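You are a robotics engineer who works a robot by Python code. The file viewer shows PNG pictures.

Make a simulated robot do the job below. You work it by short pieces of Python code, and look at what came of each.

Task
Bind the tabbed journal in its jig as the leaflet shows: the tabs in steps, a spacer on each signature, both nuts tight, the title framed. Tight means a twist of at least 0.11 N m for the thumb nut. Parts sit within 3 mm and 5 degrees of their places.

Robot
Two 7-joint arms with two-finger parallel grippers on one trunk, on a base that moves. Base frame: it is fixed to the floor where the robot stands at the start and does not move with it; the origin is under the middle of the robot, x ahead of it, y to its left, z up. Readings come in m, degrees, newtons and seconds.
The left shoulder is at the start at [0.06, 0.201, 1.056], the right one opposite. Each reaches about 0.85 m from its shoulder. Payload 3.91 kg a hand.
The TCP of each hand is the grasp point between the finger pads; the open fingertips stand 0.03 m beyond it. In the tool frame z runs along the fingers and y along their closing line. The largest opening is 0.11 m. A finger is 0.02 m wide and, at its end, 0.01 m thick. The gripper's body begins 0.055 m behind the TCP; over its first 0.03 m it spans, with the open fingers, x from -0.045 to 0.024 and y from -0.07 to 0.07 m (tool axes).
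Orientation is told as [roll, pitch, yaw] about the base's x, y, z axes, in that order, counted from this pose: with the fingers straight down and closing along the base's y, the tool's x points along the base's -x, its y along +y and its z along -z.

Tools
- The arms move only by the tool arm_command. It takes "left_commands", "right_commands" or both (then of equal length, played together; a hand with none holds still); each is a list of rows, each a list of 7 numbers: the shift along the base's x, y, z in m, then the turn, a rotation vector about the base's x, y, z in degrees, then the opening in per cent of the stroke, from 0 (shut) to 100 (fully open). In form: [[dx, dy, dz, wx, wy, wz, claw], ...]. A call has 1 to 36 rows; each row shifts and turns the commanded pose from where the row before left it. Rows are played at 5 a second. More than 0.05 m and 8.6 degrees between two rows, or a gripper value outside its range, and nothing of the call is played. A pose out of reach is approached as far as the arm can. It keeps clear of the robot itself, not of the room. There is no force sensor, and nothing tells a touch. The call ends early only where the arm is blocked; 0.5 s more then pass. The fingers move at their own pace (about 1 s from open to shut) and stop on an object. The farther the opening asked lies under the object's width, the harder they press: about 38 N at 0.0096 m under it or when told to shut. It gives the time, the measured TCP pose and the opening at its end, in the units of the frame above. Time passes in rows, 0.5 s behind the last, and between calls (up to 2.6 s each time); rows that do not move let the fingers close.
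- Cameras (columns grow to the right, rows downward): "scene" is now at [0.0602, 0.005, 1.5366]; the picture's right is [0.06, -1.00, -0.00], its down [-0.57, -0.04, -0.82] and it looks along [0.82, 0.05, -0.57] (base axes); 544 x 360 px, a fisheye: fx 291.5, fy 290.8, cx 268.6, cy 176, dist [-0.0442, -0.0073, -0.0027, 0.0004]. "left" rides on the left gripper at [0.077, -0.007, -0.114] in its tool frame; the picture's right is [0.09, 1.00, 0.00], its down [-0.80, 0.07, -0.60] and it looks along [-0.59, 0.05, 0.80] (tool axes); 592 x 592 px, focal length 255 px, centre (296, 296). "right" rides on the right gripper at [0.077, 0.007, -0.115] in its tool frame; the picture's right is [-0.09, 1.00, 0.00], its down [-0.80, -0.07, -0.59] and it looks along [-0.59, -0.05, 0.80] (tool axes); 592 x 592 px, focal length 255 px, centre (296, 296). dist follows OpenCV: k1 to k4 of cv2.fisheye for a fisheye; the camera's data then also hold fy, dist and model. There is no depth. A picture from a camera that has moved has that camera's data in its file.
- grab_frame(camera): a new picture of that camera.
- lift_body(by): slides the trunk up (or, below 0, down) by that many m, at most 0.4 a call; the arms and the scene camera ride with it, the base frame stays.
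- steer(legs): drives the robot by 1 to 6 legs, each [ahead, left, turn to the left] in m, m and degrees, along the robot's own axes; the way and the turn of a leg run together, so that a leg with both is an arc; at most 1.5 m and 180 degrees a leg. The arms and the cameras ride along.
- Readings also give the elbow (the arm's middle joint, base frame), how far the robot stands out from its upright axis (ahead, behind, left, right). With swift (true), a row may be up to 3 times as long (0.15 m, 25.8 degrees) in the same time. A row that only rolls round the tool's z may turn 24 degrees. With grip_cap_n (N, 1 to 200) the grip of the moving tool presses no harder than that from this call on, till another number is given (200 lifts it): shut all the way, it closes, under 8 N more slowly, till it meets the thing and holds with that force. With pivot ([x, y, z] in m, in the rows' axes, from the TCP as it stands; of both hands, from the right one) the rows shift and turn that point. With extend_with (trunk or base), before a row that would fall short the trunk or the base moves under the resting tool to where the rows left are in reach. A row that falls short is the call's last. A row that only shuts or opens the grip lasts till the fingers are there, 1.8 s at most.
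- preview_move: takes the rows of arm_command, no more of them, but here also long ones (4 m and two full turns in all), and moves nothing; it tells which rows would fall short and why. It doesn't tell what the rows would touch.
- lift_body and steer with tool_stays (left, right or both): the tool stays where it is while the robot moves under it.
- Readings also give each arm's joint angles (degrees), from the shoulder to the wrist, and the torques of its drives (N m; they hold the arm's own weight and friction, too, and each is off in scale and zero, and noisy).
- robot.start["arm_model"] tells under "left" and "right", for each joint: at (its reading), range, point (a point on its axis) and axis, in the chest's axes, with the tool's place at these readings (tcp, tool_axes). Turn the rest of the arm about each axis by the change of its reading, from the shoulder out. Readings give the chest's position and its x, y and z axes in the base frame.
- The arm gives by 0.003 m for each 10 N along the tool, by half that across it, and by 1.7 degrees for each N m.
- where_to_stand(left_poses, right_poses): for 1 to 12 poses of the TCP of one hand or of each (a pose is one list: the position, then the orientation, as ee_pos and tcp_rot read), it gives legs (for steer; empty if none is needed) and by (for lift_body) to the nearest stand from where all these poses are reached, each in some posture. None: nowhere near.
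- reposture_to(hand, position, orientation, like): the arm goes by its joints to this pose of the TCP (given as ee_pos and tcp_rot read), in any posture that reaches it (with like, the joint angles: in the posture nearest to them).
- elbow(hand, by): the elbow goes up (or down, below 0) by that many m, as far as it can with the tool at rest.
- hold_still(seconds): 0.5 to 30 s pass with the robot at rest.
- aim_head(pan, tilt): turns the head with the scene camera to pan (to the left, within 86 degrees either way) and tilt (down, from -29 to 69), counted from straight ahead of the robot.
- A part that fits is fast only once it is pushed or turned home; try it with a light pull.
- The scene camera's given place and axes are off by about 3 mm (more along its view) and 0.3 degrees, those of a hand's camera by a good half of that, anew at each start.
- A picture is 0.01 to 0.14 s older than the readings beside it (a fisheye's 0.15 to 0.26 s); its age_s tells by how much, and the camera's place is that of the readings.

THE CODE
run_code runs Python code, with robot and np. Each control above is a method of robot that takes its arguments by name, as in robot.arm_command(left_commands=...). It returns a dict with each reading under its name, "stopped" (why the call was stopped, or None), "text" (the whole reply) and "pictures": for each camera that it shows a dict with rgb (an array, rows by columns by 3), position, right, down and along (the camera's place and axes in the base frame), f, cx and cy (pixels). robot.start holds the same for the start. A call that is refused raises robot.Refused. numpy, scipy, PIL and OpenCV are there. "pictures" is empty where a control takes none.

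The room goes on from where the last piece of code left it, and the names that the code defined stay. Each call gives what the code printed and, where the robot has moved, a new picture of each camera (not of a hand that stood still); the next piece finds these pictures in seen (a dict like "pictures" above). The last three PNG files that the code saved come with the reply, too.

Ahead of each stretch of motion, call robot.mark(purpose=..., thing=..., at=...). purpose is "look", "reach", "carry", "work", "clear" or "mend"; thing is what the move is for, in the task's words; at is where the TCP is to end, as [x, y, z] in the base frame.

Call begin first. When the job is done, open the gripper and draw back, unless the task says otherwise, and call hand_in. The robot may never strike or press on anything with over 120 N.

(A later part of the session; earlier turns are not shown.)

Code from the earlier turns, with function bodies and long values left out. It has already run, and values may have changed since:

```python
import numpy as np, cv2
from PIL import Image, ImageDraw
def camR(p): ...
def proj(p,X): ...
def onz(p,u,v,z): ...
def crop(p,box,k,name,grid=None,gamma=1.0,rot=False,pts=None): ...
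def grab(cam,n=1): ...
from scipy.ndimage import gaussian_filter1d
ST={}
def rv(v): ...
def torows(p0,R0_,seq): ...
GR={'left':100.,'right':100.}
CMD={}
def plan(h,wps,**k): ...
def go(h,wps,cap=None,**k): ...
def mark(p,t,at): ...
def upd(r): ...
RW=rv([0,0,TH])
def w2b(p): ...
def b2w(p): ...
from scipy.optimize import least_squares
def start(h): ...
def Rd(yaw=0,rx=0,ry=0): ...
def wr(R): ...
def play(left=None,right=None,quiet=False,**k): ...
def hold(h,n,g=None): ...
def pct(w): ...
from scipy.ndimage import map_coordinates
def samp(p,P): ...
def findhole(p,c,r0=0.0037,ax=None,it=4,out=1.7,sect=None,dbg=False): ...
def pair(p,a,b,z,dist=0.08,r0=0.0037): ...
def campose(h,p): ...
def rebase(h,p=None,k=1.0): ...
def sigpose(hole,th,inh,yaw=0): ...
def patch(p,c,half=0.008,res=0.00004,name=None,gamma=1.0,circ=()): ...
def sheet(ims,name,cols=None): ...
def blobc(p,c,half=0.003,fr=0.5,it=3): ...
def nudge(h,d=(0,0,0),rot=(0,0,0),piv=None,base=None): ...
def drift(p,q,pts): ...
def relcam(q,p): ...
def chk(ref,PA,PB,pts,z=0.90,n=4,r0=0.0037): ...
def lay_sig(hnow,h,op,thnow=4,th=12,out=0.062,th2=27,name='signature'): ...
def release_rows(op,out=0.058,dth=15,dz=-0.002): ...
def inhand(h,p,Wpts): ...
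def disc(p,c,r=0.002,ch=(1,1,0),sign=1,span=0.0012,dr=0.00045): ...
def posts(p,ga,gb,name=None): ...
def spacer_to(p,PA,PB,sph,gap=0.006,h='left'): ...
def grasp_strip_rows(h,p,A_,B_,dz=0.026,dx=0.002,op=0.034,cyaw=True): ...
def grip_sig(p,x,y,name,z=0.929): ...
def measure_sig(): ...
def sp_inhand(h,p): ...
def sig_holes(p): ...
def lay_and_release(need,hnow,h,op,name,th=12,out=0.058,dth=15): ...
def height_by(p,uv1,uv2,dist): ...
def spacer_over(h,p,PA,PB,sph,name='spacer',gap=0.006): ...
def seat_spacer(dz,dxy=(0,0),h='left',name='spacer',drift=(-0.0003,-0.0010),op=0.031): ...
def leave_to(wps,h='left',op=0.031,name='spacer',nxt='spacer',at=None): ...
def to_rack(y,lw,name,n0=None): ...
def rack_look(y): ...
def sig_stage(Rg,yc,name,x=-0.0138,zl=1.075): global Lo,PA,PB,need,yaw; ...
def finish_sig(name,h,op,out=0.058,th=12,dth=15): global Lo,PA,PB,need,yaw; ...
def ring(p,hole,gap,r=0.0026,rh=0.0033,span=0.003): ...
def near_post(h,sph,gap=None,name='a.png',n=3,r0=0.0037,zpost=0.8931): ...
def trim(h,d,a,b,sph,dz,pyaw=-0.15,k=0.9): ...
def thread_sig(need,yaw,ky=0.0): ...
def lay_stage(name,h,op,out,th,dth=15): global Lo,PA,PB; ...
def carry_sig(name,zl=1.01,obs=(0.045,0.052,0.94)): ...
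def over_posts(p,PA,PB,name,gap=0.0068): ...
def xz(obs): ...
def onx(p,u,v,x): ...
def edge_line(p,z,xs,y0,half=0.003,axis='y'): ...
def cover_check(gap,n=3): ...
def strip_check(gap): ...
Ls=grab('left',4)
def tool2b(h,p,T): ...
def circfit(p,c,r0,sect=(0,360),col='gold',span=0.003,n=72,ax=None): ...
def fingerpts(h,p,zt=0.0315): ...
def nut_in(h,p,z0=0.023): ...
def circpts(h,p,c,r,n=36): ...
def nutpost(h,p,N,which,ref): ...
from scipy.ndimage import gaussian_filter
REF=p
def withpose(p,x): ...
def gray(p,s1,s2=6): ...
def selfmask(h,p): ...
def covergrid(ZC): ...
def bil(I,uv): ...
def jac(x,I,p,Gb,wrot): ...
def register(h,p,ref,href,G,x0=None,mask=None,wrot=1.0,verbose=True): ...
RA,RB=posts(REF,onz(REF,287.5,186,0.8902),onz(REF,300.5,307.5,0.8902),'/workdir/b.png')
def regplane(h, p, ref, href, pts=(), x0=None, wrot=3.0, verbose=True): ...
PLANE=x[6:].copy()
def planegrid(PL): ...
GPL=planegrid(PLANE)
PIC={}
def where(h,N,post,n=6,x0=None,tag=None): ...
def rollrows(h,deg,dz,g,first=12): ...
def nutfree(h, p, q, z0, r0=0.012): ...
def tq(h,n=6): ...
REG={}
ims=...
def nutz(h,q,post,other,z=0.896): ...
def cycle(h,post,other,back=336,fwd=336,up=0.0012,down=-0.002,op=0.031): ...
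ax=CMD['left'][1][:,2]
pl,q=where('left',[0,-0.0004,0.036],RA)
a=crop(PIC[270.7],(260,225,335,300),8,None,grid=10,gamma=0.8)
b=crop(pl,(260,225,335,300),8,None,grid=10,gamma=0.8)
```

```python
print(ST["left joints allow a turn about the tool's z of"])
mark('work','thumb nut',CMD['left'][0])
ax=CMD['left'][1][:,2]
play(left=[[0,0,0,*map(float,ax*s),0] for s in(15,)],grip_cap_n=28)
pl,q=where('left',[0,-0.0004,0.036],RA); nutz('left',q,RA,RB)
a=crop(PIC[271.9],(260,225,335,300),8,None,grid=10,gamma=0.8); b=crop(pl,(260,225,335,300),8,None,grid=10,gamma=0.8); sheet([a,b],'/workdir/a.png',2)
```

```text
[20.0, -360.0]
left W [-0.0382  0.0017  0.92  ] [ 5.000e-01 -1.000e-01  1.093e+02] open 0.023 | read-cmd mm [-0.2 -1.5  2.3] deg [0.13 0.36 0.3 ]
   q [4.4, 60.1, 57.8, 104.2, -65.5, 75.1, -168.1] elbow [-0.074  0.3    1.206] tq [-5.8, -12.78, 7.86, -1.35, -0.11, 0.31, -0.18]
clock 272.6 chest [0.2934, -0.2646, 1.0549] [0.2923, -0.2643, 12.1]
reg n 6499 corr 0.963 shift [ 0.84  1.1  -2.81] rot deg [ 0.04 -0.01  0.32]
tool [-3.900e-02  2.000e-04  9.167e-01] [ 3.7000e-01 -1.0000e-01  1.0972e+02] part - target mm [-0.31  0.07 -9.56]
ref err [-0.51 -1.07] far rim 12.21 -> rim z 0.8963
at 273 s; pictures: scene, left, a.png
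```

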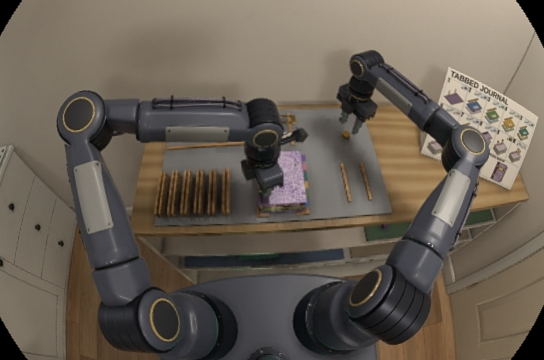

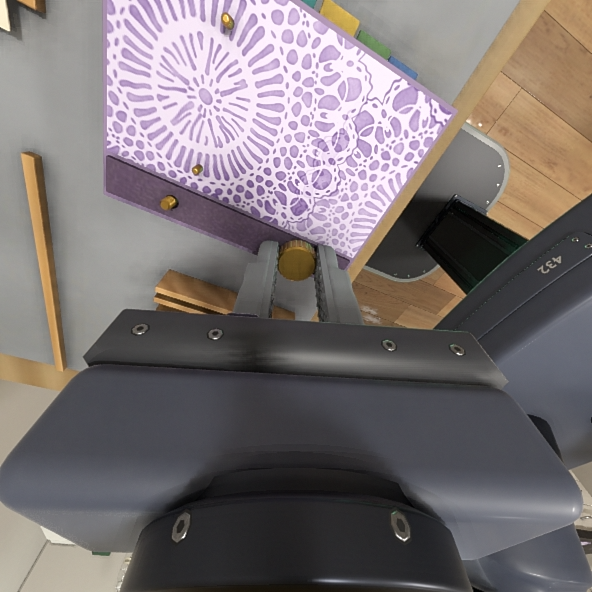

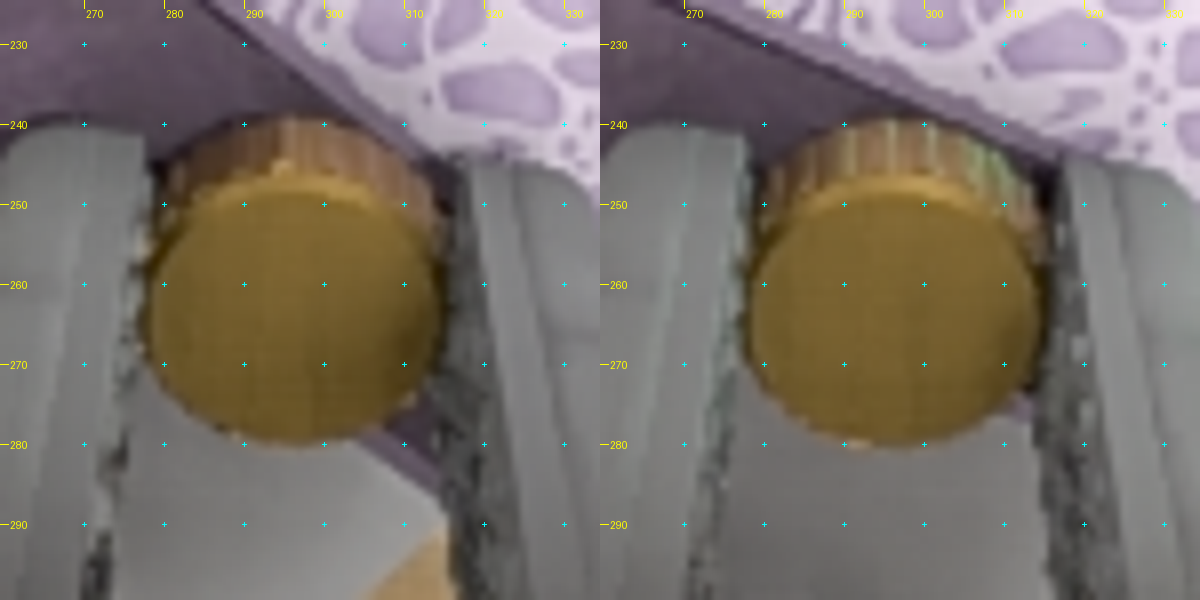

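```python
v=[]
for i in range(3):
    r=upd(robot.hold_still(seconds=0.5)); v.append(r['left_joint torques'][6]); print(r['clock'],r['left_joint torques'],r['right_joint torques'][6],r['left_opening'])
def unwrap(h,p,zr=(0.020,0.034),r=0.012,c=(0,-0.0004),a=75):
    th=np.radians(np.linspace(-a,a,600)); zz=np.linspace(*zr,70)
    T=np.stack([c[0]+r*np.cos(th)[None]+0*zz[:,None],c[1]+r*np.sin(th)[None]+0*zz[:,None],zz[:,None]+0*th[None]],-1)
    return samp(p,tool2b(h,p,T)),np.degrees(th)
ims=[]
for k in (230.7,234.9,243.7,253.2,262.0,270.7,271.9,272.6):
    V,th=unwrap('left',PIC[k]); g_=V[25:52].mean((0,2)); g_=g_-gaussian_filter1d(g_,25); w_=np.hanning(600)
    Ns=np.arange(16,60); F=np.array([(g_*w_*np.exp(-1j*N*np.radians(th))).sum() for N in Ns]); j=np.abs(F).argmax()
    print(k,'N',Ns[j],'amp',round(abs(F[j])),{int(N):(int(abs(f)),int(np.degrees(np.angle(f)))) for N,f in zip(Ns,F) if N in(30,32,36,40)})
    ims.append(np.clip((V-V[25:52].mean())*2.5+128,0,255))
Image.fromarray(np.concatenate(ims).astype(np.uint8)).resize((1200,1120),Image.BICUBIC).save('/workdir/a.png')
```

```text
273.1 [-5.94, -13.13, 7.65, -1.6, -0.07, 0.36, -0.13] 0.0 0.023
273.6 [-5.88, -13.05, 7.61, -1.66, -0.08, 0.37, -0.13] 0.0 0.023
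274.1 [-5.92, -13.22, 7.55, -1.65, -0.07, 0.38, -0.09] 0.0 0.023
230.7 N 24 amp 495 {30: (116, -166), 32: (142, 175), 36: (29, 110), 40: (31, 73)}
234.9 N 23 amp 745 {30: (371, 36), 32: (279, 8), 36: (185, -10), 40: (139, -30)}
243.7 N 23 amp 770 {30: (159, -99), 32: (107, -60), 36: (52, -60), 40: (83, 33)}
253.2 N 23 amp 859 {30: (170, 128), 32: (64, 73), 36: (154, -22), 40: (234, -75)}
262.0 N 24 amp 731 {30: (213, 97), 32: (110, 115), 36: (61, 65), 40: (22, 4)}
270.7 N 23 amp 848 {30: (182, -148), 32: (120, 92), 36: (72, 78), 40: (48, 57)}
271.9 N 23 amp 691 {30: (157, 125), 32: (204, 162), 36: (155, -148), 40: (128, -135)}
272.6 N 23 amp 1189 {30: (207, 124), 32: (234, 94), 36: (244, 4), 40: (126, -85)}
at 274 s; pictures: scene, a.png
```

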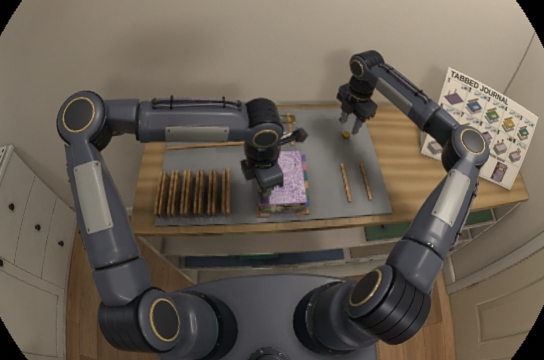

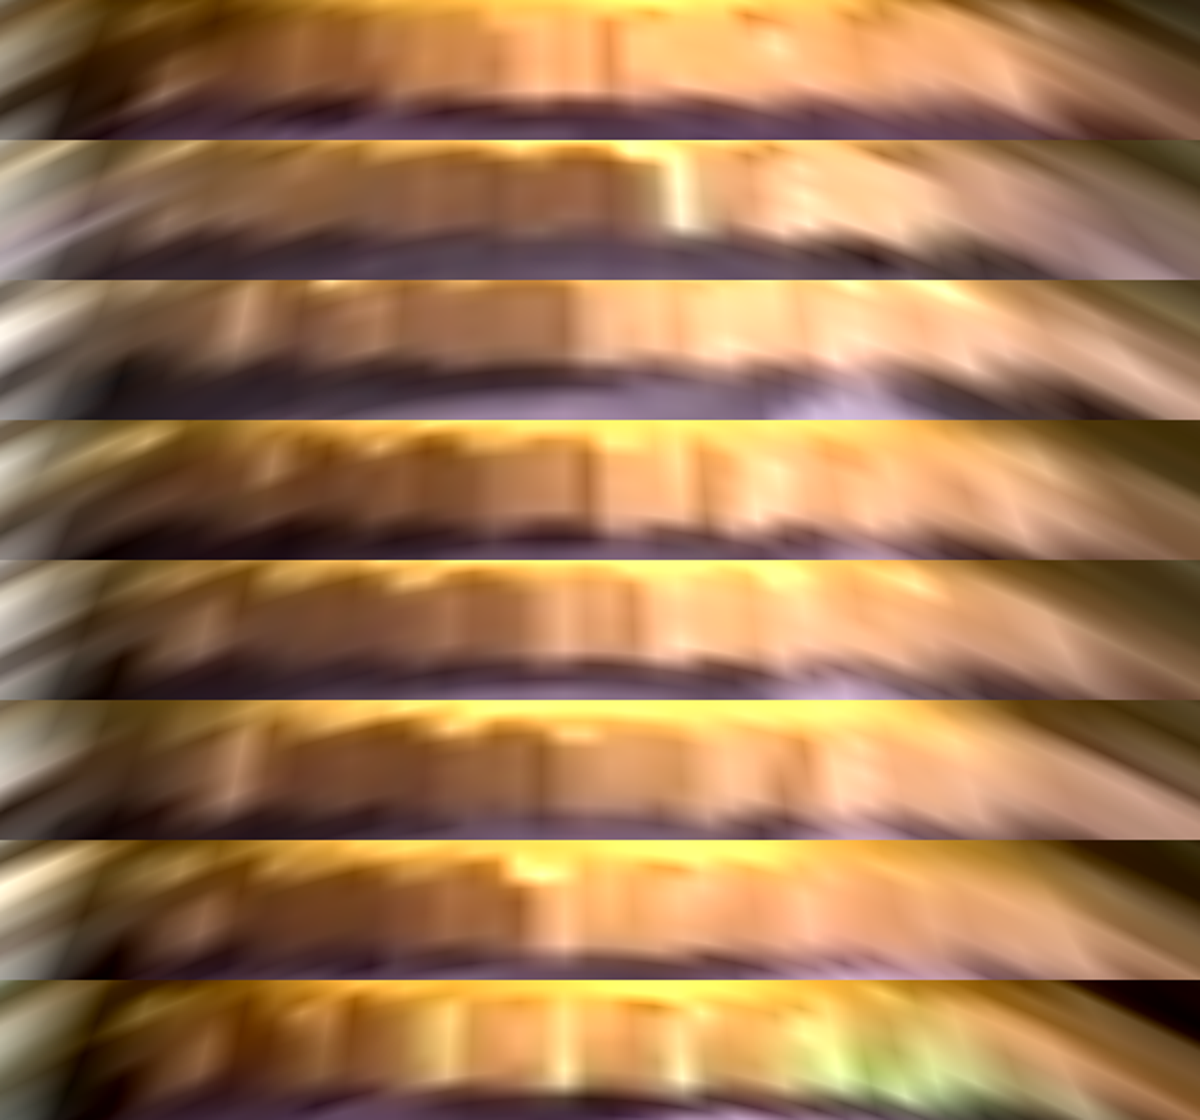

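```python
print(ST["left joints allow a turn about the tool's z of"])
mark('work','thumb nut',CMD['left'][0])
ax=CMD['left'][1][:,2]
play(left=hold('left',2,0)+[[0,0,0,*map(float,ax*5),0]],grip_cap_n=200)
pl,q=where('left',[0,-0.0004,0.036],RA); nutz('left',q,RA,RB)
def phase(h,p,**k):
    V,th=unwrap(h,p,**k); g_=V[25:52].mean((0,2)); g_=g_-gaussian_filter1d(g_,25); w_=np.hanning(600); F=(g_*w_*np.exp(-24j*np.radians(th))).sum()
    return np.clip((V-V[25:52].mean())*2.5+128,0,255),round(abs(F)),round(-np.degrees(np.angle(F))/24,1)
o=[phase('left',PIC[k]) for k in list(PIC)[-4:]]; print([x[1:] for x in o])
Image.fromarray(np.concatenate([x[0] for x in o]).astype(np.uint8)).resize((1200,560),Image.BICUBIC).save('/workdir/a.png')
```

```text
[10.0, -360.0]
left W [-0.0382  0.002   0.9199] [  0.4   0.4 104.9] open 0.0229 | read-cmd mm [-0.3 -1.2  2.2] deg [-0.29  0.14  0.9 ]
   q [5.6, 61.4, 59.7, 104.6, -67.2, 76.1, -171.6] elbow [-0.076  0.305  1.198] tq [-5.54, -12.83, 7.14, -1.03, -0.36, 0.31, -0.43]
clock 275.0 chest [0.2944, -0.2646, 1.0563] [0.2923, -0.2643, 12.1]
reg n 6553 corr 0.962 shift [-0.25 -0.96 -3.91] rot deg [0.12 0.   0.49]
tool [-3.910e-02  5.000e-04  9.166e-01] [  0.27   0.33 105.37] part - target mm [-0.26  0.11 -9.59]
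ref err [-0.52 -1.01] far rim 12.23 -> rim z 0.8963
[(775, np.float64(0.7)), (675, np.float64(-4.3)), (1072, np.float64(-4.7)), (1159, np.float64(6.3))]
at 275 s; pictures: scene, left, a.png
```

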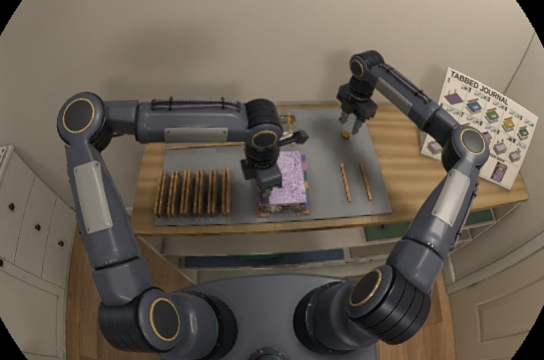

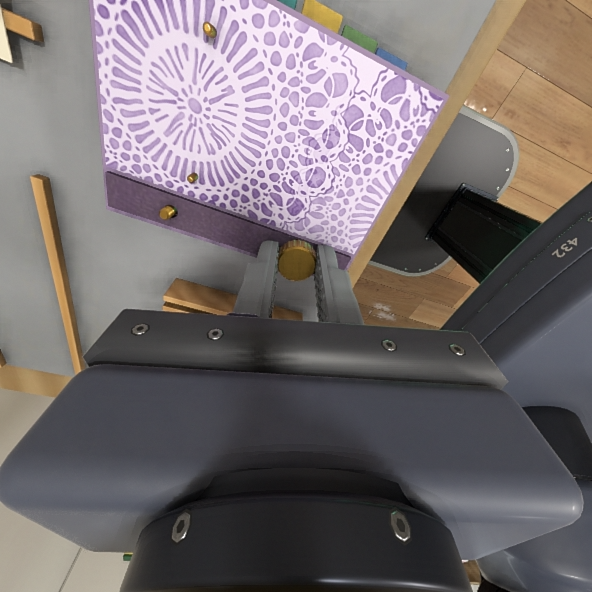

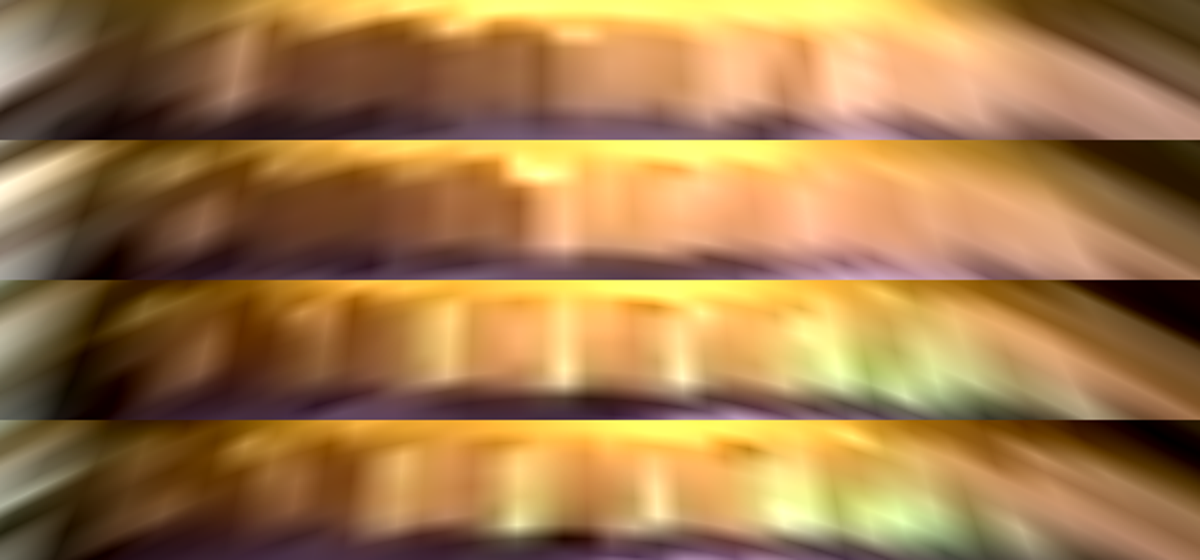

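```python
pr=grab('right',12); P_,R_=campose('right',pr); print(np.round(b2w(P_),4),wr(R_))
for z in(0.8375,0.8385,0.8395):
    c,r,e=circfit(pr,onz(pr,295.5,238,z),0.012,sect=(80,280),ax=R_[:,:2]); print(np.round(b2w(c),4),round(r,2),round(e,2),np.round((c-P_)@R_*1000,2))
REG[275.0]=q
ims=[]
for pin in([0.032,-0.0245],[0.032,-0.0845]):
    for q_ in(REF,REG[234.9],REG[257.4],REG[275.0]):
        c=w2b([*pin,0.8865 if pin[1]>-0.05 else 0.8885]); ims.append(patch(q_,c,0.008,4e-5,None,1.2,[(c,0.0015,(255,0,0))]))
sheet(ims,'/workdir/a.png',4)
crop(pr,(260,205,335,270),10,'/workdir/b.png',grid=10,gamma=0.8)
```

```text
[ 0.1646 -0.2593  0.9026] [-7.0000e-02 -1.0000e-01  1.1942e+02]
[ 0.1649 -0.2585  0.8375] 12.33 0.06 [-0.44 -0.68 65.15]
[ 0.1651 -0.2589  0.8385] 12.27 0.06 [-0.   -0.63 64.15]
[ 0.1653 -0.2593  0.8395] 12.2 0.06 [ 0.43 -0.59 63.15]
at 275 s; pictures: a.png, b.png
```

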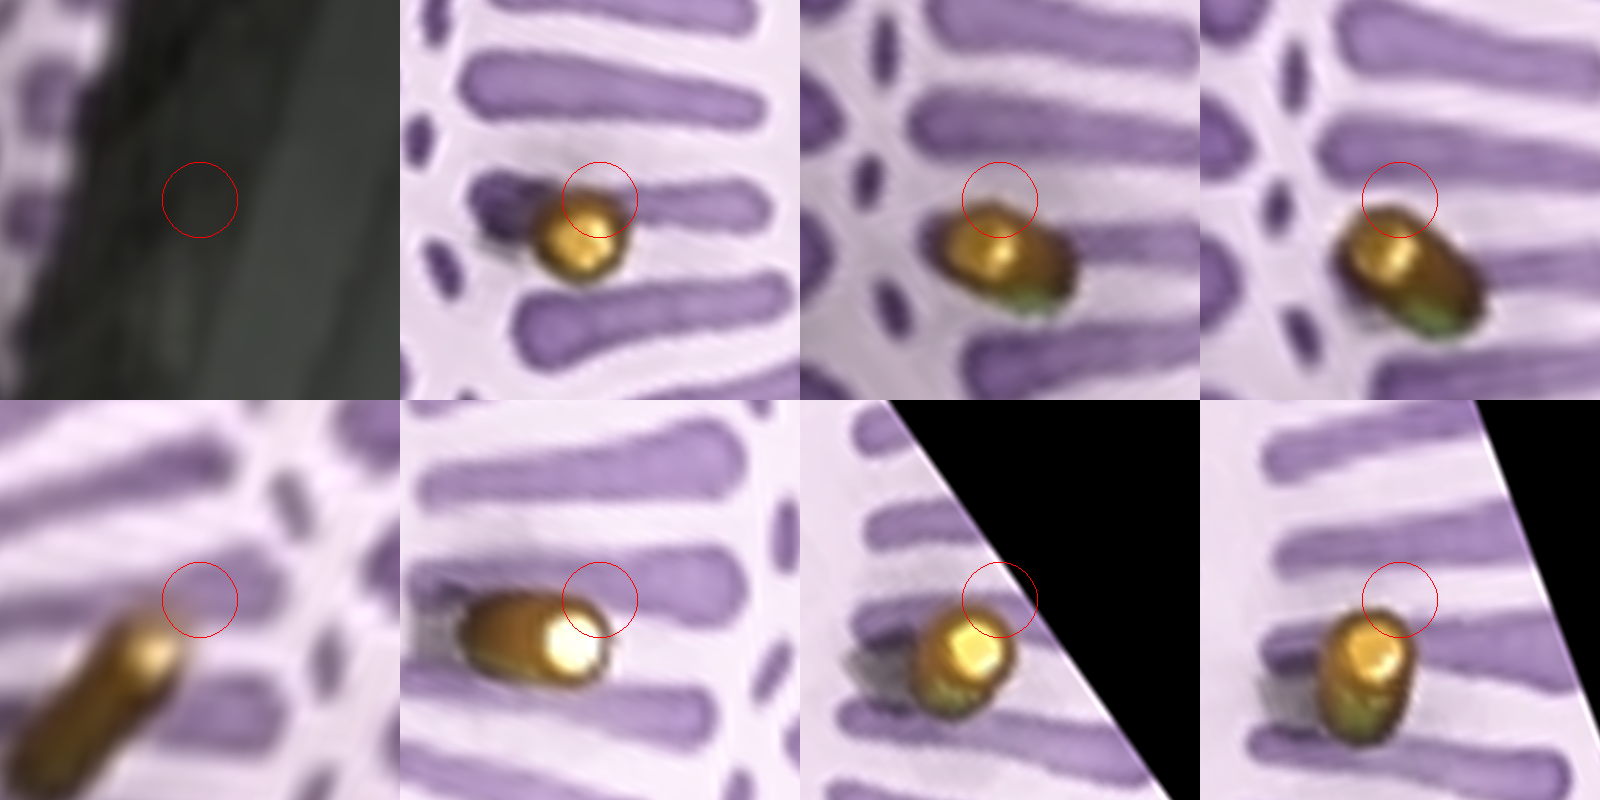

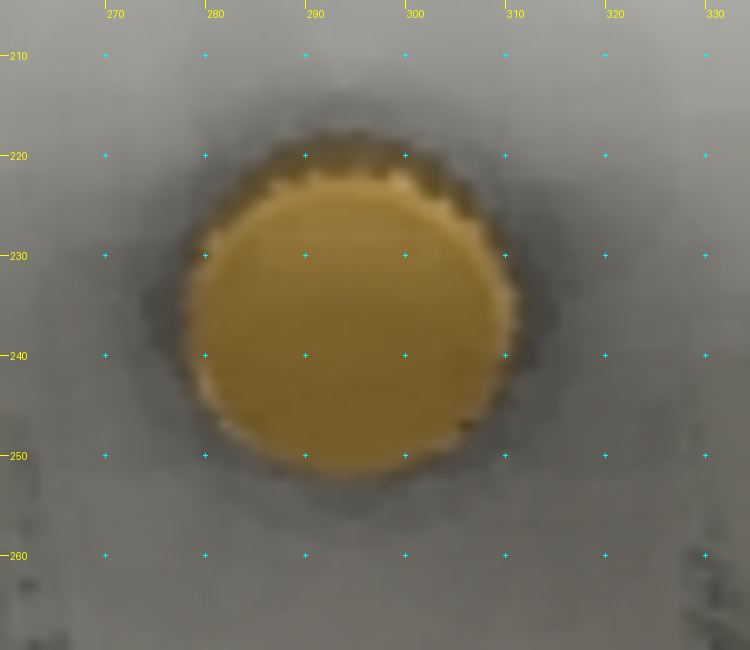

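```python
p0,Rl0=CMD['left']
wait=w2b([0.125,0.20,0.965])
mark('clear','thumb nut',wait)
play(left=hold('left',1,pct(0.034)),quiet=True)
wl=[(p0+[0,0,0.035],Rl0,pct(0.036),0.02),(w2b([-0.02,0.04,0.975]),Rd(135),pct(0.04)),(w2b([0.05,0.14,0.975]),Rd(205),pct(0.045)),(wait,Rd(270),pct(0.05))]
rl=plan('left',wl,w=8.2)
P_,R_=campose('right',pr); d=b2w(tool2b('right',pr,[0.0006,-0.0006,0.064]))-b2w(tool2b('right',pr,[0,0,0.0255])); print(d)
pR,RR=nudge('right',d+[0,0,-0.0008])
rr=plan('right',[(pR+[0,0,0.008],RR,pct(0.036),0.015),(pR,RR,pct(0.034),0.006)])
rr=hold('right',len(rl)-len(rr)-1)+rr; print(len(rl))
k_=len(rl)-9
mark('reach','thumb nut',pR)
play(left=rl,right=rr)
pr=grab('right',8); P_,R_=campose('right',pr)
for zt in(0.023,0.024,0.025,0.026):
    c,r,e=circfit(pr,tool2b('right',pr,[0,0,zt]),0.012,sect=(115,245),span=0.002,ax=R_[:,:2]); print(zt,np.round(b2w(c),4),round(r,2),round(e,2),np.round((c-P_)@R_*1000,2))
crop(pr,(240,215,350,305),9,'/workdir/a.png',grid=10,gamma=0.8,pts=fingerpts('right',pr,0.0327)+circpts('right',pr,[0,0,0.025],0.012))
```

```text
[ 0.00082175 -0.00014663 -0.0385003 ]
24
left W [0.1248 0.1987 0.9667] [ -0.2   0.  -89.9] open 0.0497 | read-cmd mm [-0.2 -1.3  1.7] deg [-0.   0.2  0.1]
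   q [14.9, 46.9, 38.6, 78.0, -48.3, 75.6, -57.5] elbow [-0.132  0.358  1.252] tq [-6.68, -15.24, 6.38, -2.88, -0.08, 0.19, -0.03]
right W [ 0.1649 -0.259   0.8643] [ 1.000e-01 -1.000e-01  1.193e+02] open 0.0348 | read-cmd mm [-0.9  0.1  0.6] deg [ 0.04  0.14 -0.7 ]
   q [38.7, 69.3, 66.0, 71.0, -80.1, 84.5, -91.0] elbow [-0.112 -0.408  1.099] tq [-5.27, -19.03, 6.16, -1.28, 0.02, 0.02, -0.02]
clock 281.5 chest [0.2948, -0.2648, 1.0559] [0.2923, -0.2643, 12.1]
0.023 [ 0.1655 -0.2596  0.8391] 12.24 0.05 [ 1.68 -0.73 23.  ]
0.024 [ 0.1653 -0.2591  0.8381] 12.33 0.05 [ 1.14 -0.79 24.  ]
0.025 [ 0.165  -0.2586  0.8371] 12.42 0.05 [ 0.59 -0.84 25.  ]
0.026 [ 0.1648 -0.2581  0.8361] 12.51 0.05 [ 0.04 -0.9  26.  ]
at 281 s; pictures: scene, right, left, a.png
```

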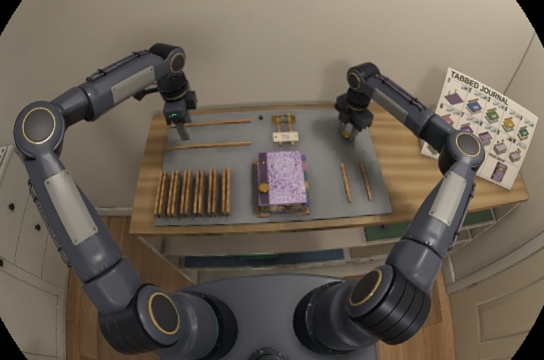

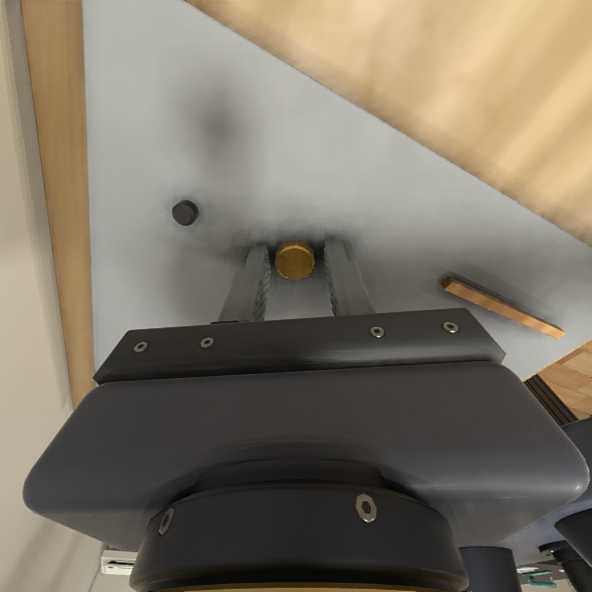

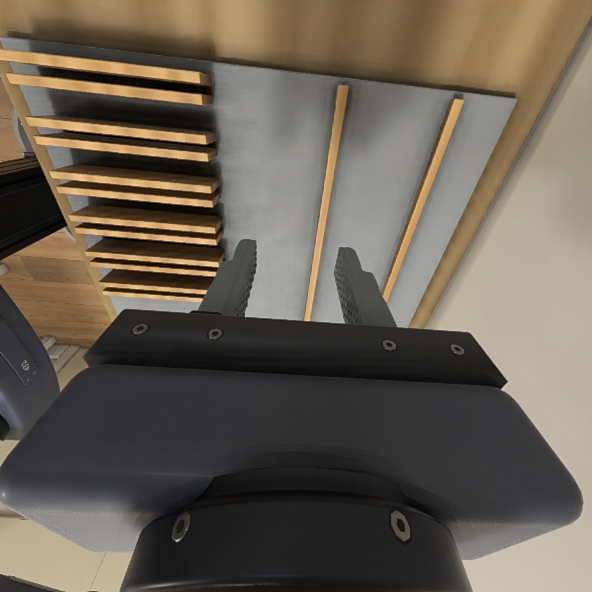

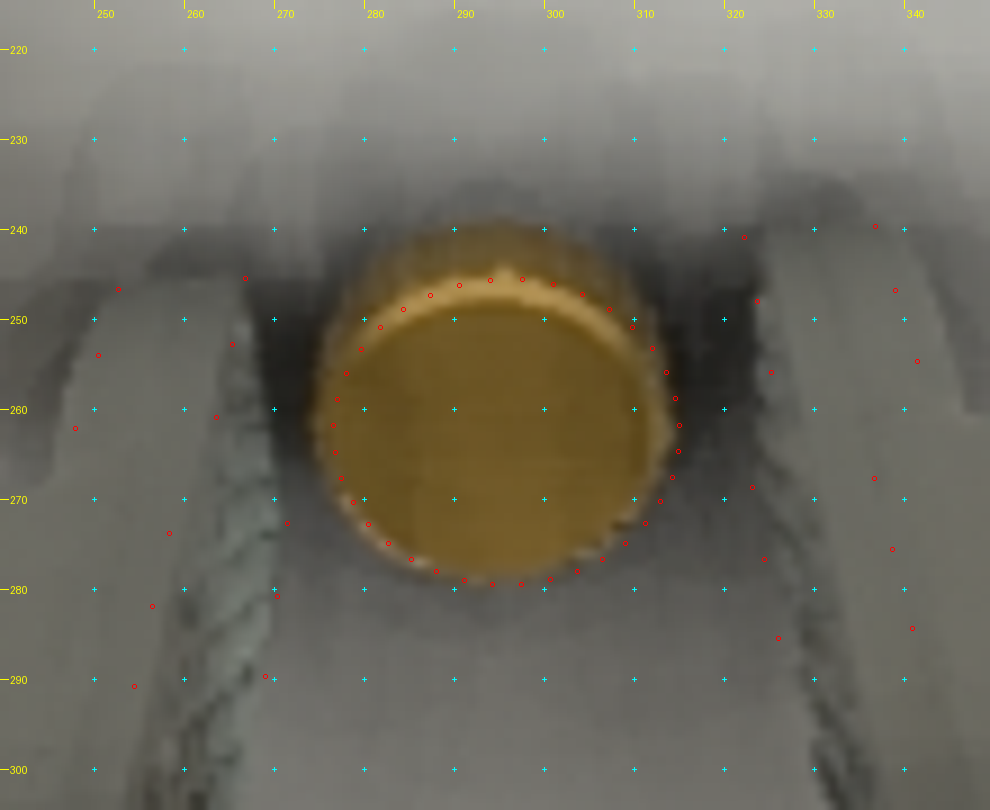

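```python
dW=RW.T@(R_@np.array([0.0010,-0.0011,0]))+[0,0,0.0010]
p1,R1=nudge('right',dW)
mark('reach','thumb nut',p1)
r=play(right=torows(*CMD['right'],[(p1,R1,GR['right'])])+hold('right',1,0),grip_cap_n=14)
p0,Rr0=CMD['right']
tgt=w2b([0.0410,0.0003,0.9650])
wrr=[(p0+[0,0,0.035],Rr0,0,0.02),(w2b([0.148,-0.225,0.95]),Rd(145),0),(w2b([0.055,-0.03,0.975]),Rd(215),0),(tgt,Rd(232),0,0.015)]
if 0.019<r['right_opening']<0.026:
    mark('carry','thumb nut',tgt); go('right',wrr,w=8)
    pr=grab('right',12); PIC['r_hover']=pr
    crop(pr,(130,130,450,330),4,'/workdir/a.png',grid=20,gamma=0.8); print(ST["right joints allow a turn about the tool's z of"] if "right joints allow a turn about the tool's z of" in ST else None)
```

```text
right W [ 0.1661 -0.2601  0.8639] [-1.000e-01 -1.000e-01  1.193e+02] open 0.0232 | read-cmd mm [-1.1 -0.6 -0.8] deg [ 0.14 -0.04 -0.7 ]
   q [38.5, 69.3, 65.9, 70.6, -79.9, 84.6, -91.1] elbow [-0.109 -0.407  1.097] tq [-5.58, -19.06, 6.02, -1.07, 0.07, -0.01, 0.03]
clock 283.3 chest [0.2948, -0.2648, 1.0559] [0.2923, -0.2643, 12.1]
right W [0.042  0.0011 0.9641] [ 0.000e+00 -1.000e-01 -1.289e+02] open 0.0232 | read-cmd mm [ 1.   0.8 -0.9] deg [-0.08  0.06 -0.9 ]
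   q [15.1, 70.9, 77.4, 91.0, -77.0, 96.8, -158.3] elbow [-0.052 -0.295  1.138] tq [-4.94, -15.81, 6.42, -1.52, 0.04, -0.02, 0.0]
clock 288.0 chest [0.295, -0.2651, 1.0575] [0.2923, -0.2643, 12.1]
[360.0, -10.0]
at 288 s; pictures: scene, right, a.png
```

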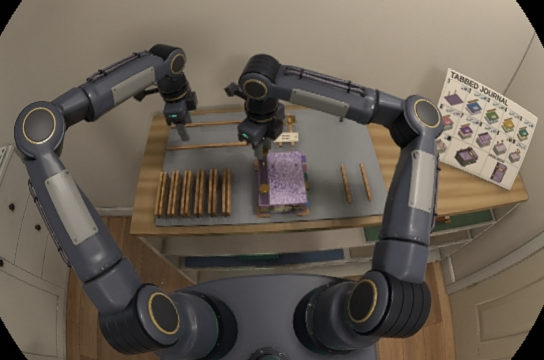

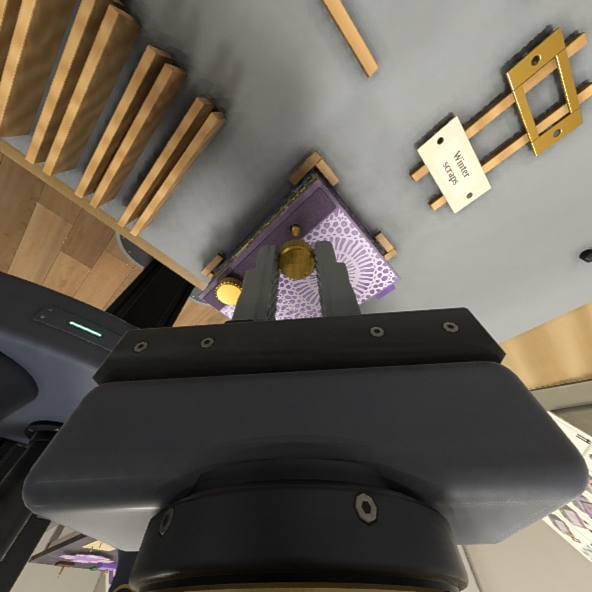

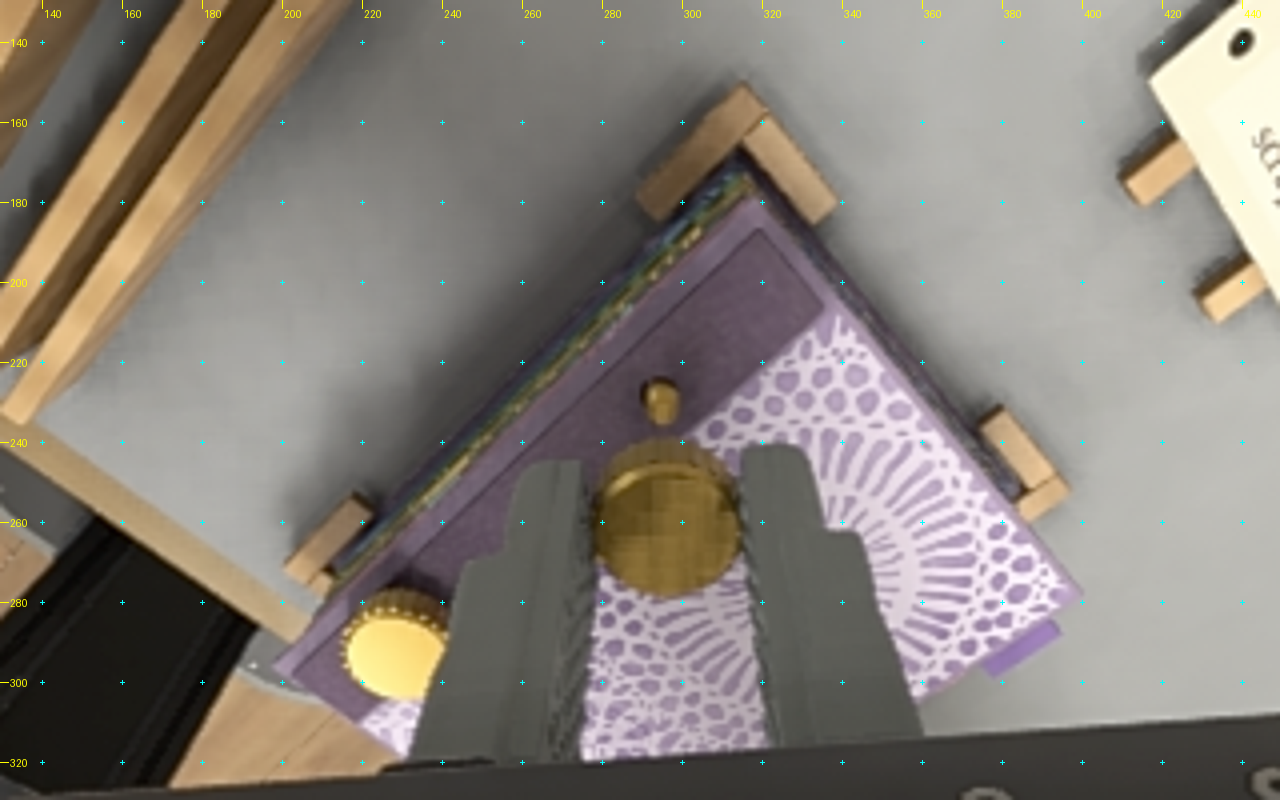

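```python
def zplane(x,y): return 0.8775+PLANE[0]*1e-3+PLANE[1]*1e-2*x+PLANE[2]*1e-2*y
MX=np.arange(-0.080,0.082,0.00025); MY=np.arange(-0.105,0.02,0.00025)
XX,YY=np.meshgrid(MX,MY,indexing='ij'); MP=np.stack([XX,YY,zplane(XX,YY)],-1)@RW.T+w2b([0,0,0])
def selfmask2(h,p,extra=()):
    m=np.zeros((592,592),np.uint8); m[:3]=1; m[:,:3]=1; m[:,-3:]=1
    o=p.get('open',0.024)/2; zt=0.0315 if h=='left' else 0.0327
    def hull(T): cv2.fillConvexPoly(m,cv2.convexHull(np.array([proj(p,tool2b(h,p,t)) for t in T]).round().astype(np.int32)),1)
    for s in(1,-1):
        hull([[x,s*y,z] for x in(0.0115,-0.0115) for y in(o-0.001,o+0.0125) for z in(zt+0.001,-0.05)])
        hull([[x,s*y,z] for x in(0.0115,-0.0115) for y in(o,o+0.018) for z in(zt-0.024,-0.05)])
    for T in extra: hull(T)
    a,b=(305,332) if h=='left' else (328,303)
    cv2.fillPoly(m,[np.array([[0,a-4],[591,b-4],[591,591],[0,591]])],1)
    return cv2.dilate(m,np.ones((3,3),np.uint8))
NUTHULL=[[0.013*np.cos(t),0.013*np.sin(t),z] for t in np.linspace(0,6.28,16) for z in(0.020,0.036)]
acc=np.zeros(XX.shape+(3,)); wt=np.zeros(XX.shape)
for k in(230.7,234.9,239.0,243.7,248.5,253.2,257.4,262.0):
    q_=REG[k]; uv=proj(q_,MP); ok=bil(selfmask2('left',q_,[NUTHULL]).astype(float),uv.reshape(-1,2)).reshape(XX.shape)<0.01
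    ok&=(uv.min(-1)>3)&(uv.max(-1)<588)
    w_=gaussian_filter(cv2.erode(ok.astype(np.uint8),np.ones((9,9),np.uint8)).astype(float),2)*ok
    acc+=samp(q_,MP)*w_[...,None]; wt+=w_
MOS=acc/np.maximum(wt,1e-6)[...,None]; MOK=wt>0.3
Image.fromarray(MOS[::-1,::-1].astype(np.uint8)).resize((750,972)).save('/workdir/b.png')
PINS=np.array([[0.0304,-0.0238,0.8865],[0.0304,-0.0835,0.8885]])
def render(q):
    v,u=np.mgrid[0:592,0:592]; d=np.stack([(u-q['cx'])/q['f'],(v-q['cy'])/q['f'],np.ones(u.shape)],-1)@camR(q).T@RW; C=b2w(q['position'])
    b,c=PLANE[1]*1e-2,PLANE[2]*1e-2; t=(zplane(C[0],C[1])-C[2])/(d[...,2]-b*d[...,0]-c*d[...,1]); t=np.clip(t,0,1); X=C+d*t[...,None]
    ij=[(X[...,0]-MX[0])/0.00025,(X[...,1]-MY[0])/0.00025]
    r=dict(q); r.pop('_lin',None); r['rgb']=np.stack([map_coordinates(MOS[...,c_],ij,order=1,mode='nearest') for c_ in range(3)],-1); return r
sel=MOK&(XX>-0.066)&(XX<0.070)&(YY>-0.092)&(YY<-0.0165)
for pn in PINS: sel&=np.hypot(XX-pn[0],YY-pn[1])>0.007
sel[1::2]=False; sel[:,1::2]=False
GM=MP[sel]
def reg2(h,p,x0=None,extra=(),wrot=6.0,Gm=None,scales=(2.5,1.4,0.8),pts=()):
    x=np.array(([0,0,-3.3,0,0,0] if h=='left' else [0,0,0,0,0,0]) if x0 is None else x0,float); Gm=GM if Gm is None else Gm
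    m=selfmask2(h,p,extra).astype(float)
    for s in scales:
        q=withpose(p,x); ref=render(q); u=proj(q,Gm); ok=(bil(cv2.dilate(m,np.ones((5,5))),u)<0.01)&(u.min(1)>4)&(u.max(1)<587)
        def nrm(im):
            g_=im['rgb'].astype(float)[...,1]; w_=1-m; a=gaussian_filter(g_*w_,s)/(gaussian_filter(w_,s)+1e-6); S=max(5,2.5*s); W_=gaussian_filter(w_,S)+1e-6
            a=a-gaussian_filter(a*w_,S)/W_; return a/np.sqrt(gaussian_filter(a*a*w_,S)/W_+9)
        a=bil(nrm(ref),u[ok]); I=nrm(p); Gk=Gm[ok]
        def F(x):
            q=withpose(p,x); return np.concatenate([bil(I,proj(q,Gk))-a,x[3:]*wrot]+[(proj(q,w2b(W_))-uv)*3 for W_,uv in pts])
        x=least_squares(F,x,jac=lambda x:np.array([(F(x+e)-F(x-e))/0.2 for e in np.eye(6)*0.1]).T,loss='soft_l1',f_scale=0.7,max_nfev=30).x
    q=withpose(p,x); print('reg n',ok.sum(),'corr %.3f'%np.corrcoef(a,bil(I,proj(q,Gk)))[0,1],'shift',np.round(x[:3],2),'rot',np.round(np.degrees(x[3:]*5e-3),2)); return q
pr['open']=0.0232
q=reg2('right',pr,extra=[NUTHULL]); P_,R_=campose('right',q); print(np.round(b2w(P_),4),wr(R_))
RB2=RB+[-0.0005,-0.0010,0.0005]
c,s=disc(q,w2b(RB2),span=0.0016); print('post',np.round(b2w(c),4),'expected',np.round(RB2,4),s)
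nut_in('right',pr,0.025)
patch(q,w2b(RB2),0.008,name='/workdir/a.png',circ=[(w2b(RB2),0.002,(255,0,0)),(c,0.002,(0,255,0))]).save('/workdir/a.png')
```

```text
reg n 5478 corr 0.908 shift [-0.56 -0.94  1.17] rot [-0.03  0.04  0.24]
[ 4.170e-02 -6.000e-04  9.629e-01] [-9.0000e-02 -1.0000e-01 -1.2839e+02]
post [ 0.0414 -0.001   0.8907] expected [ 4.090e-02 -4.000e-04  8.907e-01] 6.389589812966361
0.024 top [ 0.04  0.75 24.  ] 11.14 0.08 bottom [-1.82  0.39 38.  ] 11.74 0.08
0.025 top [-0.52  0.71 25.  ] 11.22 0.08 bottom [-2.37  0.34 39.  ] 11.84 0.08
0.026 top [-1.07  0.66 26.  ] 11.31 0.08 bottom [-2.91  0.29 40.  ] 11.95 0.09
at 288 s; pictures: b.png, a.png
```

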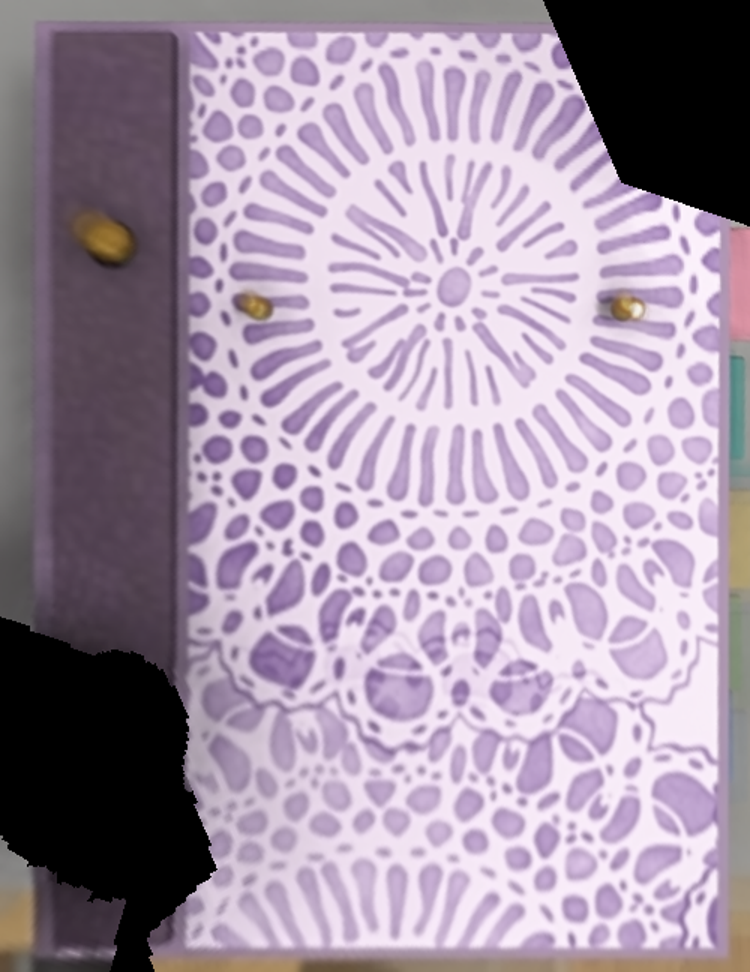

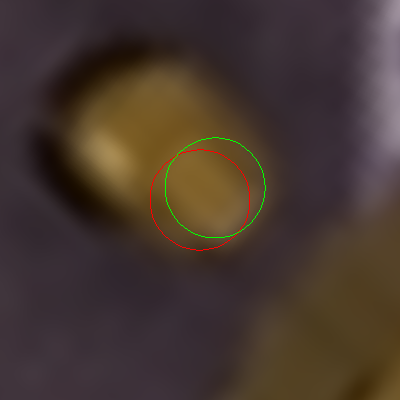

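```python
NR=np.array([0.0007,0.0005,0.038]); PB=np.array([0.0411,-0.0007,0.8907])
nb=b2w(tool2b('right',q,NR)); d=PB-nb; print(np.round(d*1000,1))
p1,R1=nudge('right',(d[0],d[1],d[2]+0.012)); p2,R2=nudge('right',(d[0],d[1],d[2]-0.0015))
mark('carry','thumb nut',p2)
go('right',[(p1,R1,0,0.012),(p2,R2,0,0.004)])
def where2(h,N,target,extra=(),n=6,**k):
    p=grab(h,n); p['open']=ST[h+'_opening']; PIC[ST['clock']]=p
    q=reg2(h,p,extra=extra,**k); REG[ST['clock']]=q
    P_,R_=campose(h,q); e=b2w(tool2b(h,q,N))-target; print('tool',np.round(b2w(P_),4),wr(R_),'part - target mm',np.round(e*1000,2))
    return p,q,e
pr,q,e=where2('right',NR,PB,[NUTHULL])
```

```text
[ -1.3  -0.3 -34.2]
right W [ 4.110e-02 -3.000e-04  9.294e-01] [-1.000e-01 -1.000e-01 -1.282e+02] open 0.0232 | read-cmd mm [ 1.4 -0.4  0.1] deg [-0.02  0.14 -0.2 ]
   q [16.5, 73.5, 75.0, 93.1, -79.9, 93.9, -157.9] elbow [-0.05  -0.298  1.115] tq [-4.96, -14.84, 5.46, -1.09, 0.14, 0.09, -0.04]
clock 289.8 chest [0.2947, -0.2647, 1.0556] [0.2923, -0.2643, 12.1]
reg n 4263 corr 0.919 shift [-0.19 -0.92 -0.73] rot [-0.01  0.05  0.2 ]
tool [ 0.0398 -0.001   0.9281] [-1.0000e-01 -1.4000e-01 -1.2799e+02] part - target mm [-0.59 -0.07 -0.63]
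at 290 s; pictures: scene, right
```

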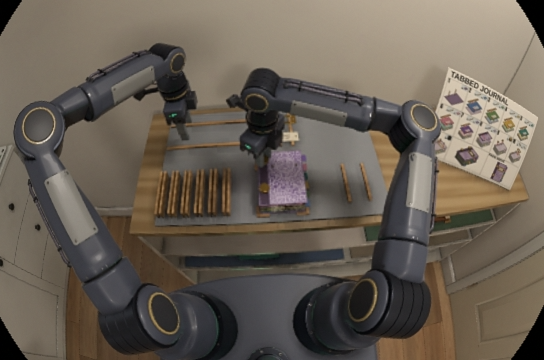

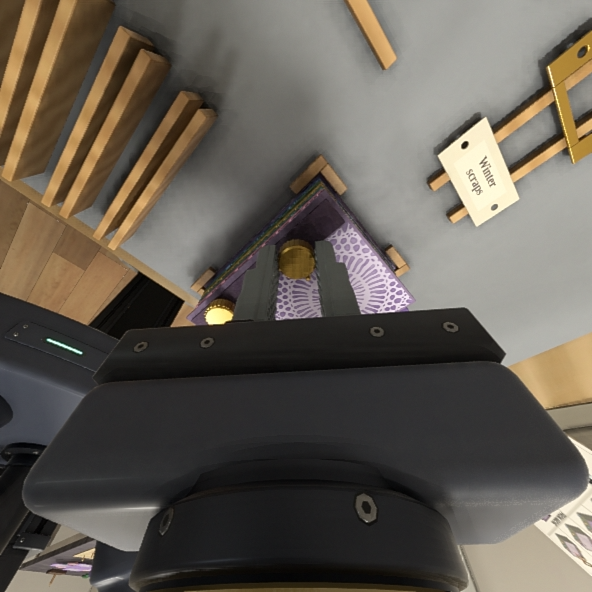

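```python
p1,R1=nudge('right',(0.0004,0,-0.002)); p2=p1+[0,0,-0.0038]
mark('carry','thumb nut',p2)
play(right=torows(*CMD['right'],[(p1,R1,0),((p1+p2)/2,R1,0),(p2,R1,0)]))
pr,q,e=where2('right',NR,PB,[NUTHULL]); nut_in('right',pr,0.024); print(ST["right joints allow a turn about the tool's z of"])
```

```text
right W [0.0412 0.002  0.9275] [ 1.000e-01  1.000e-01 -1.284e+02] open 0.0233 | read-cmd mm [1.2 2.  4. ] deg [ 0.02 -0.14 -0.4 ]
   q [16.6, 73.7, 74.7, 93.4, -80.3, 93.4, -157.7] elbow [-0.048 -0.3    1.114] tq [-4.11, -13.32, 3.8, 0.51, 0.67, 0.31, 0.03]
clock 290.5 chest [0.2949, -0.2646, 1.0556] [0.2924, -0.2643, 12.1]
reg n 3830 corr 0.930 shift [-1.12 -2.24 -0.09] rot [-0.08  0.06  0.08]
tool [ 4.050e-02 -5.000e-04  9.243e-01] [ 5.0000e-02  9.0000e-02 -1.2822e+02] part - target mm [ 0.27  0.46 -4.35]
0.023 top [ 1.48  0.66 23.  ] 11.75 0.06 bottom [-0.32  0.41 37.  ] 11.44 0.05
0.024 top [ 0.93  0.61 24.  ] 11.84 0.06 bottom [-0.86  0.36 38.  ] 11.54 0.05
0.025 top [ 0.39  0.56 25.  ] 11.93 0.06 bottom [-1.42  0.31 39.  ] 11.66 0.05
[360.0, -10.0]
at 291 s; pictures: scene, right
```

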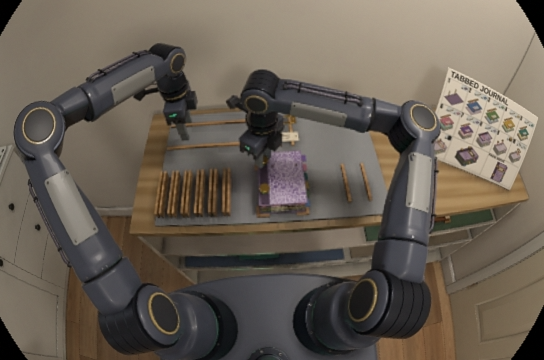

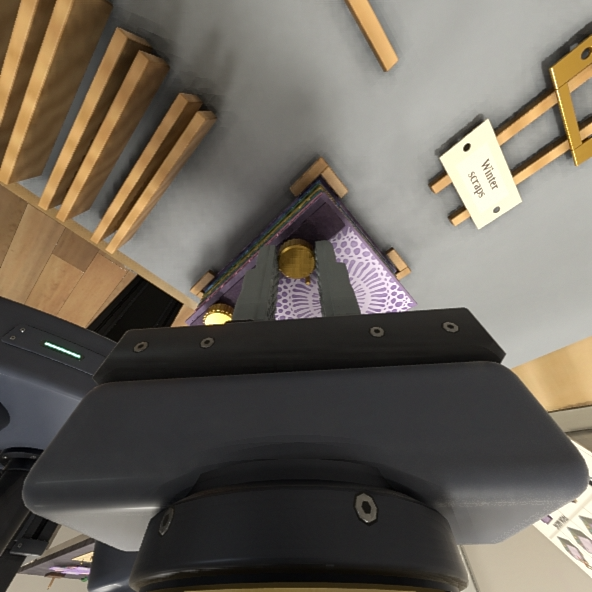

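```python
def orbit(h,rows,e):
    R=CMD[h][1]; out=[]
    for r_ in rows:
        R2=rv(r_[3:6])@R; s=(R-R2)@np.array([*e,0]); out.append([r_[0]+s[0],r_[1]+s[1],r_[2]+s[2],*r_[3:]]); R=R2
    return out
rows=orbit('right',rollrows('right',340,-0.0004,0),(0.0006,0.0002))
mark('work','thumb nut',CMD['right'][0]+[0,0,-0.0004])
play(right=rows); print(ST["right joints allow a turn about the tool's z of"])
pr,q,e=where2('right',NR,PB,[NUTHULL]); nut_in('right',pr,0.024)
```

```text
right W [0.0404 0.0014 0.9245] [-1.000e-01  1.000e-01 -1.087e+02] open 0.0232 | read-cmd mm [0.2 1.6 1.4] deg [ 0.13  0.06 -0.7 ]
   q [1.4, 52.1, 40.5, 93.4, -53.8, 67.6, 171.7] elbow [-0.094 -0.256  1.251] tq [-4.44, -14.9, 4.06, -1.98, 0.5, 0.41, 0.0]
clock 294.1 chest [0.2948, -0.2645, 1.0559] [0.2924, -0.2643, 12.1]
[80.0, -350.0]
reg n 2237 corr 0.909 shift [ 0.77 -1.13  1.02] rot [0.   0.01 0.01]
tool [ 4.080e-02 -3.000e-04  9.239e-01] [ 2.0000e-02  1.1000e-01 -1.0852e+02] part - target mm [ 0.44  0.93 -4.84]
0.023 top [ 0.62  0.87 23.  ] 11.05 0.06 bottom [-0.31  0.42 37.  ] 11.32 0.06
0.024 top [ 0.07  0.82 24.  ] 11.14 0.06 bottom [-0.92  0.39 38.  ] 11.49 0.06
0.025 top [-0.49  0.78 25.  ] 11.22 0.06 bottom [-1.52  0.35 39.  ] 11.66 0.06
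at 294 s; pictures: scene, right
```

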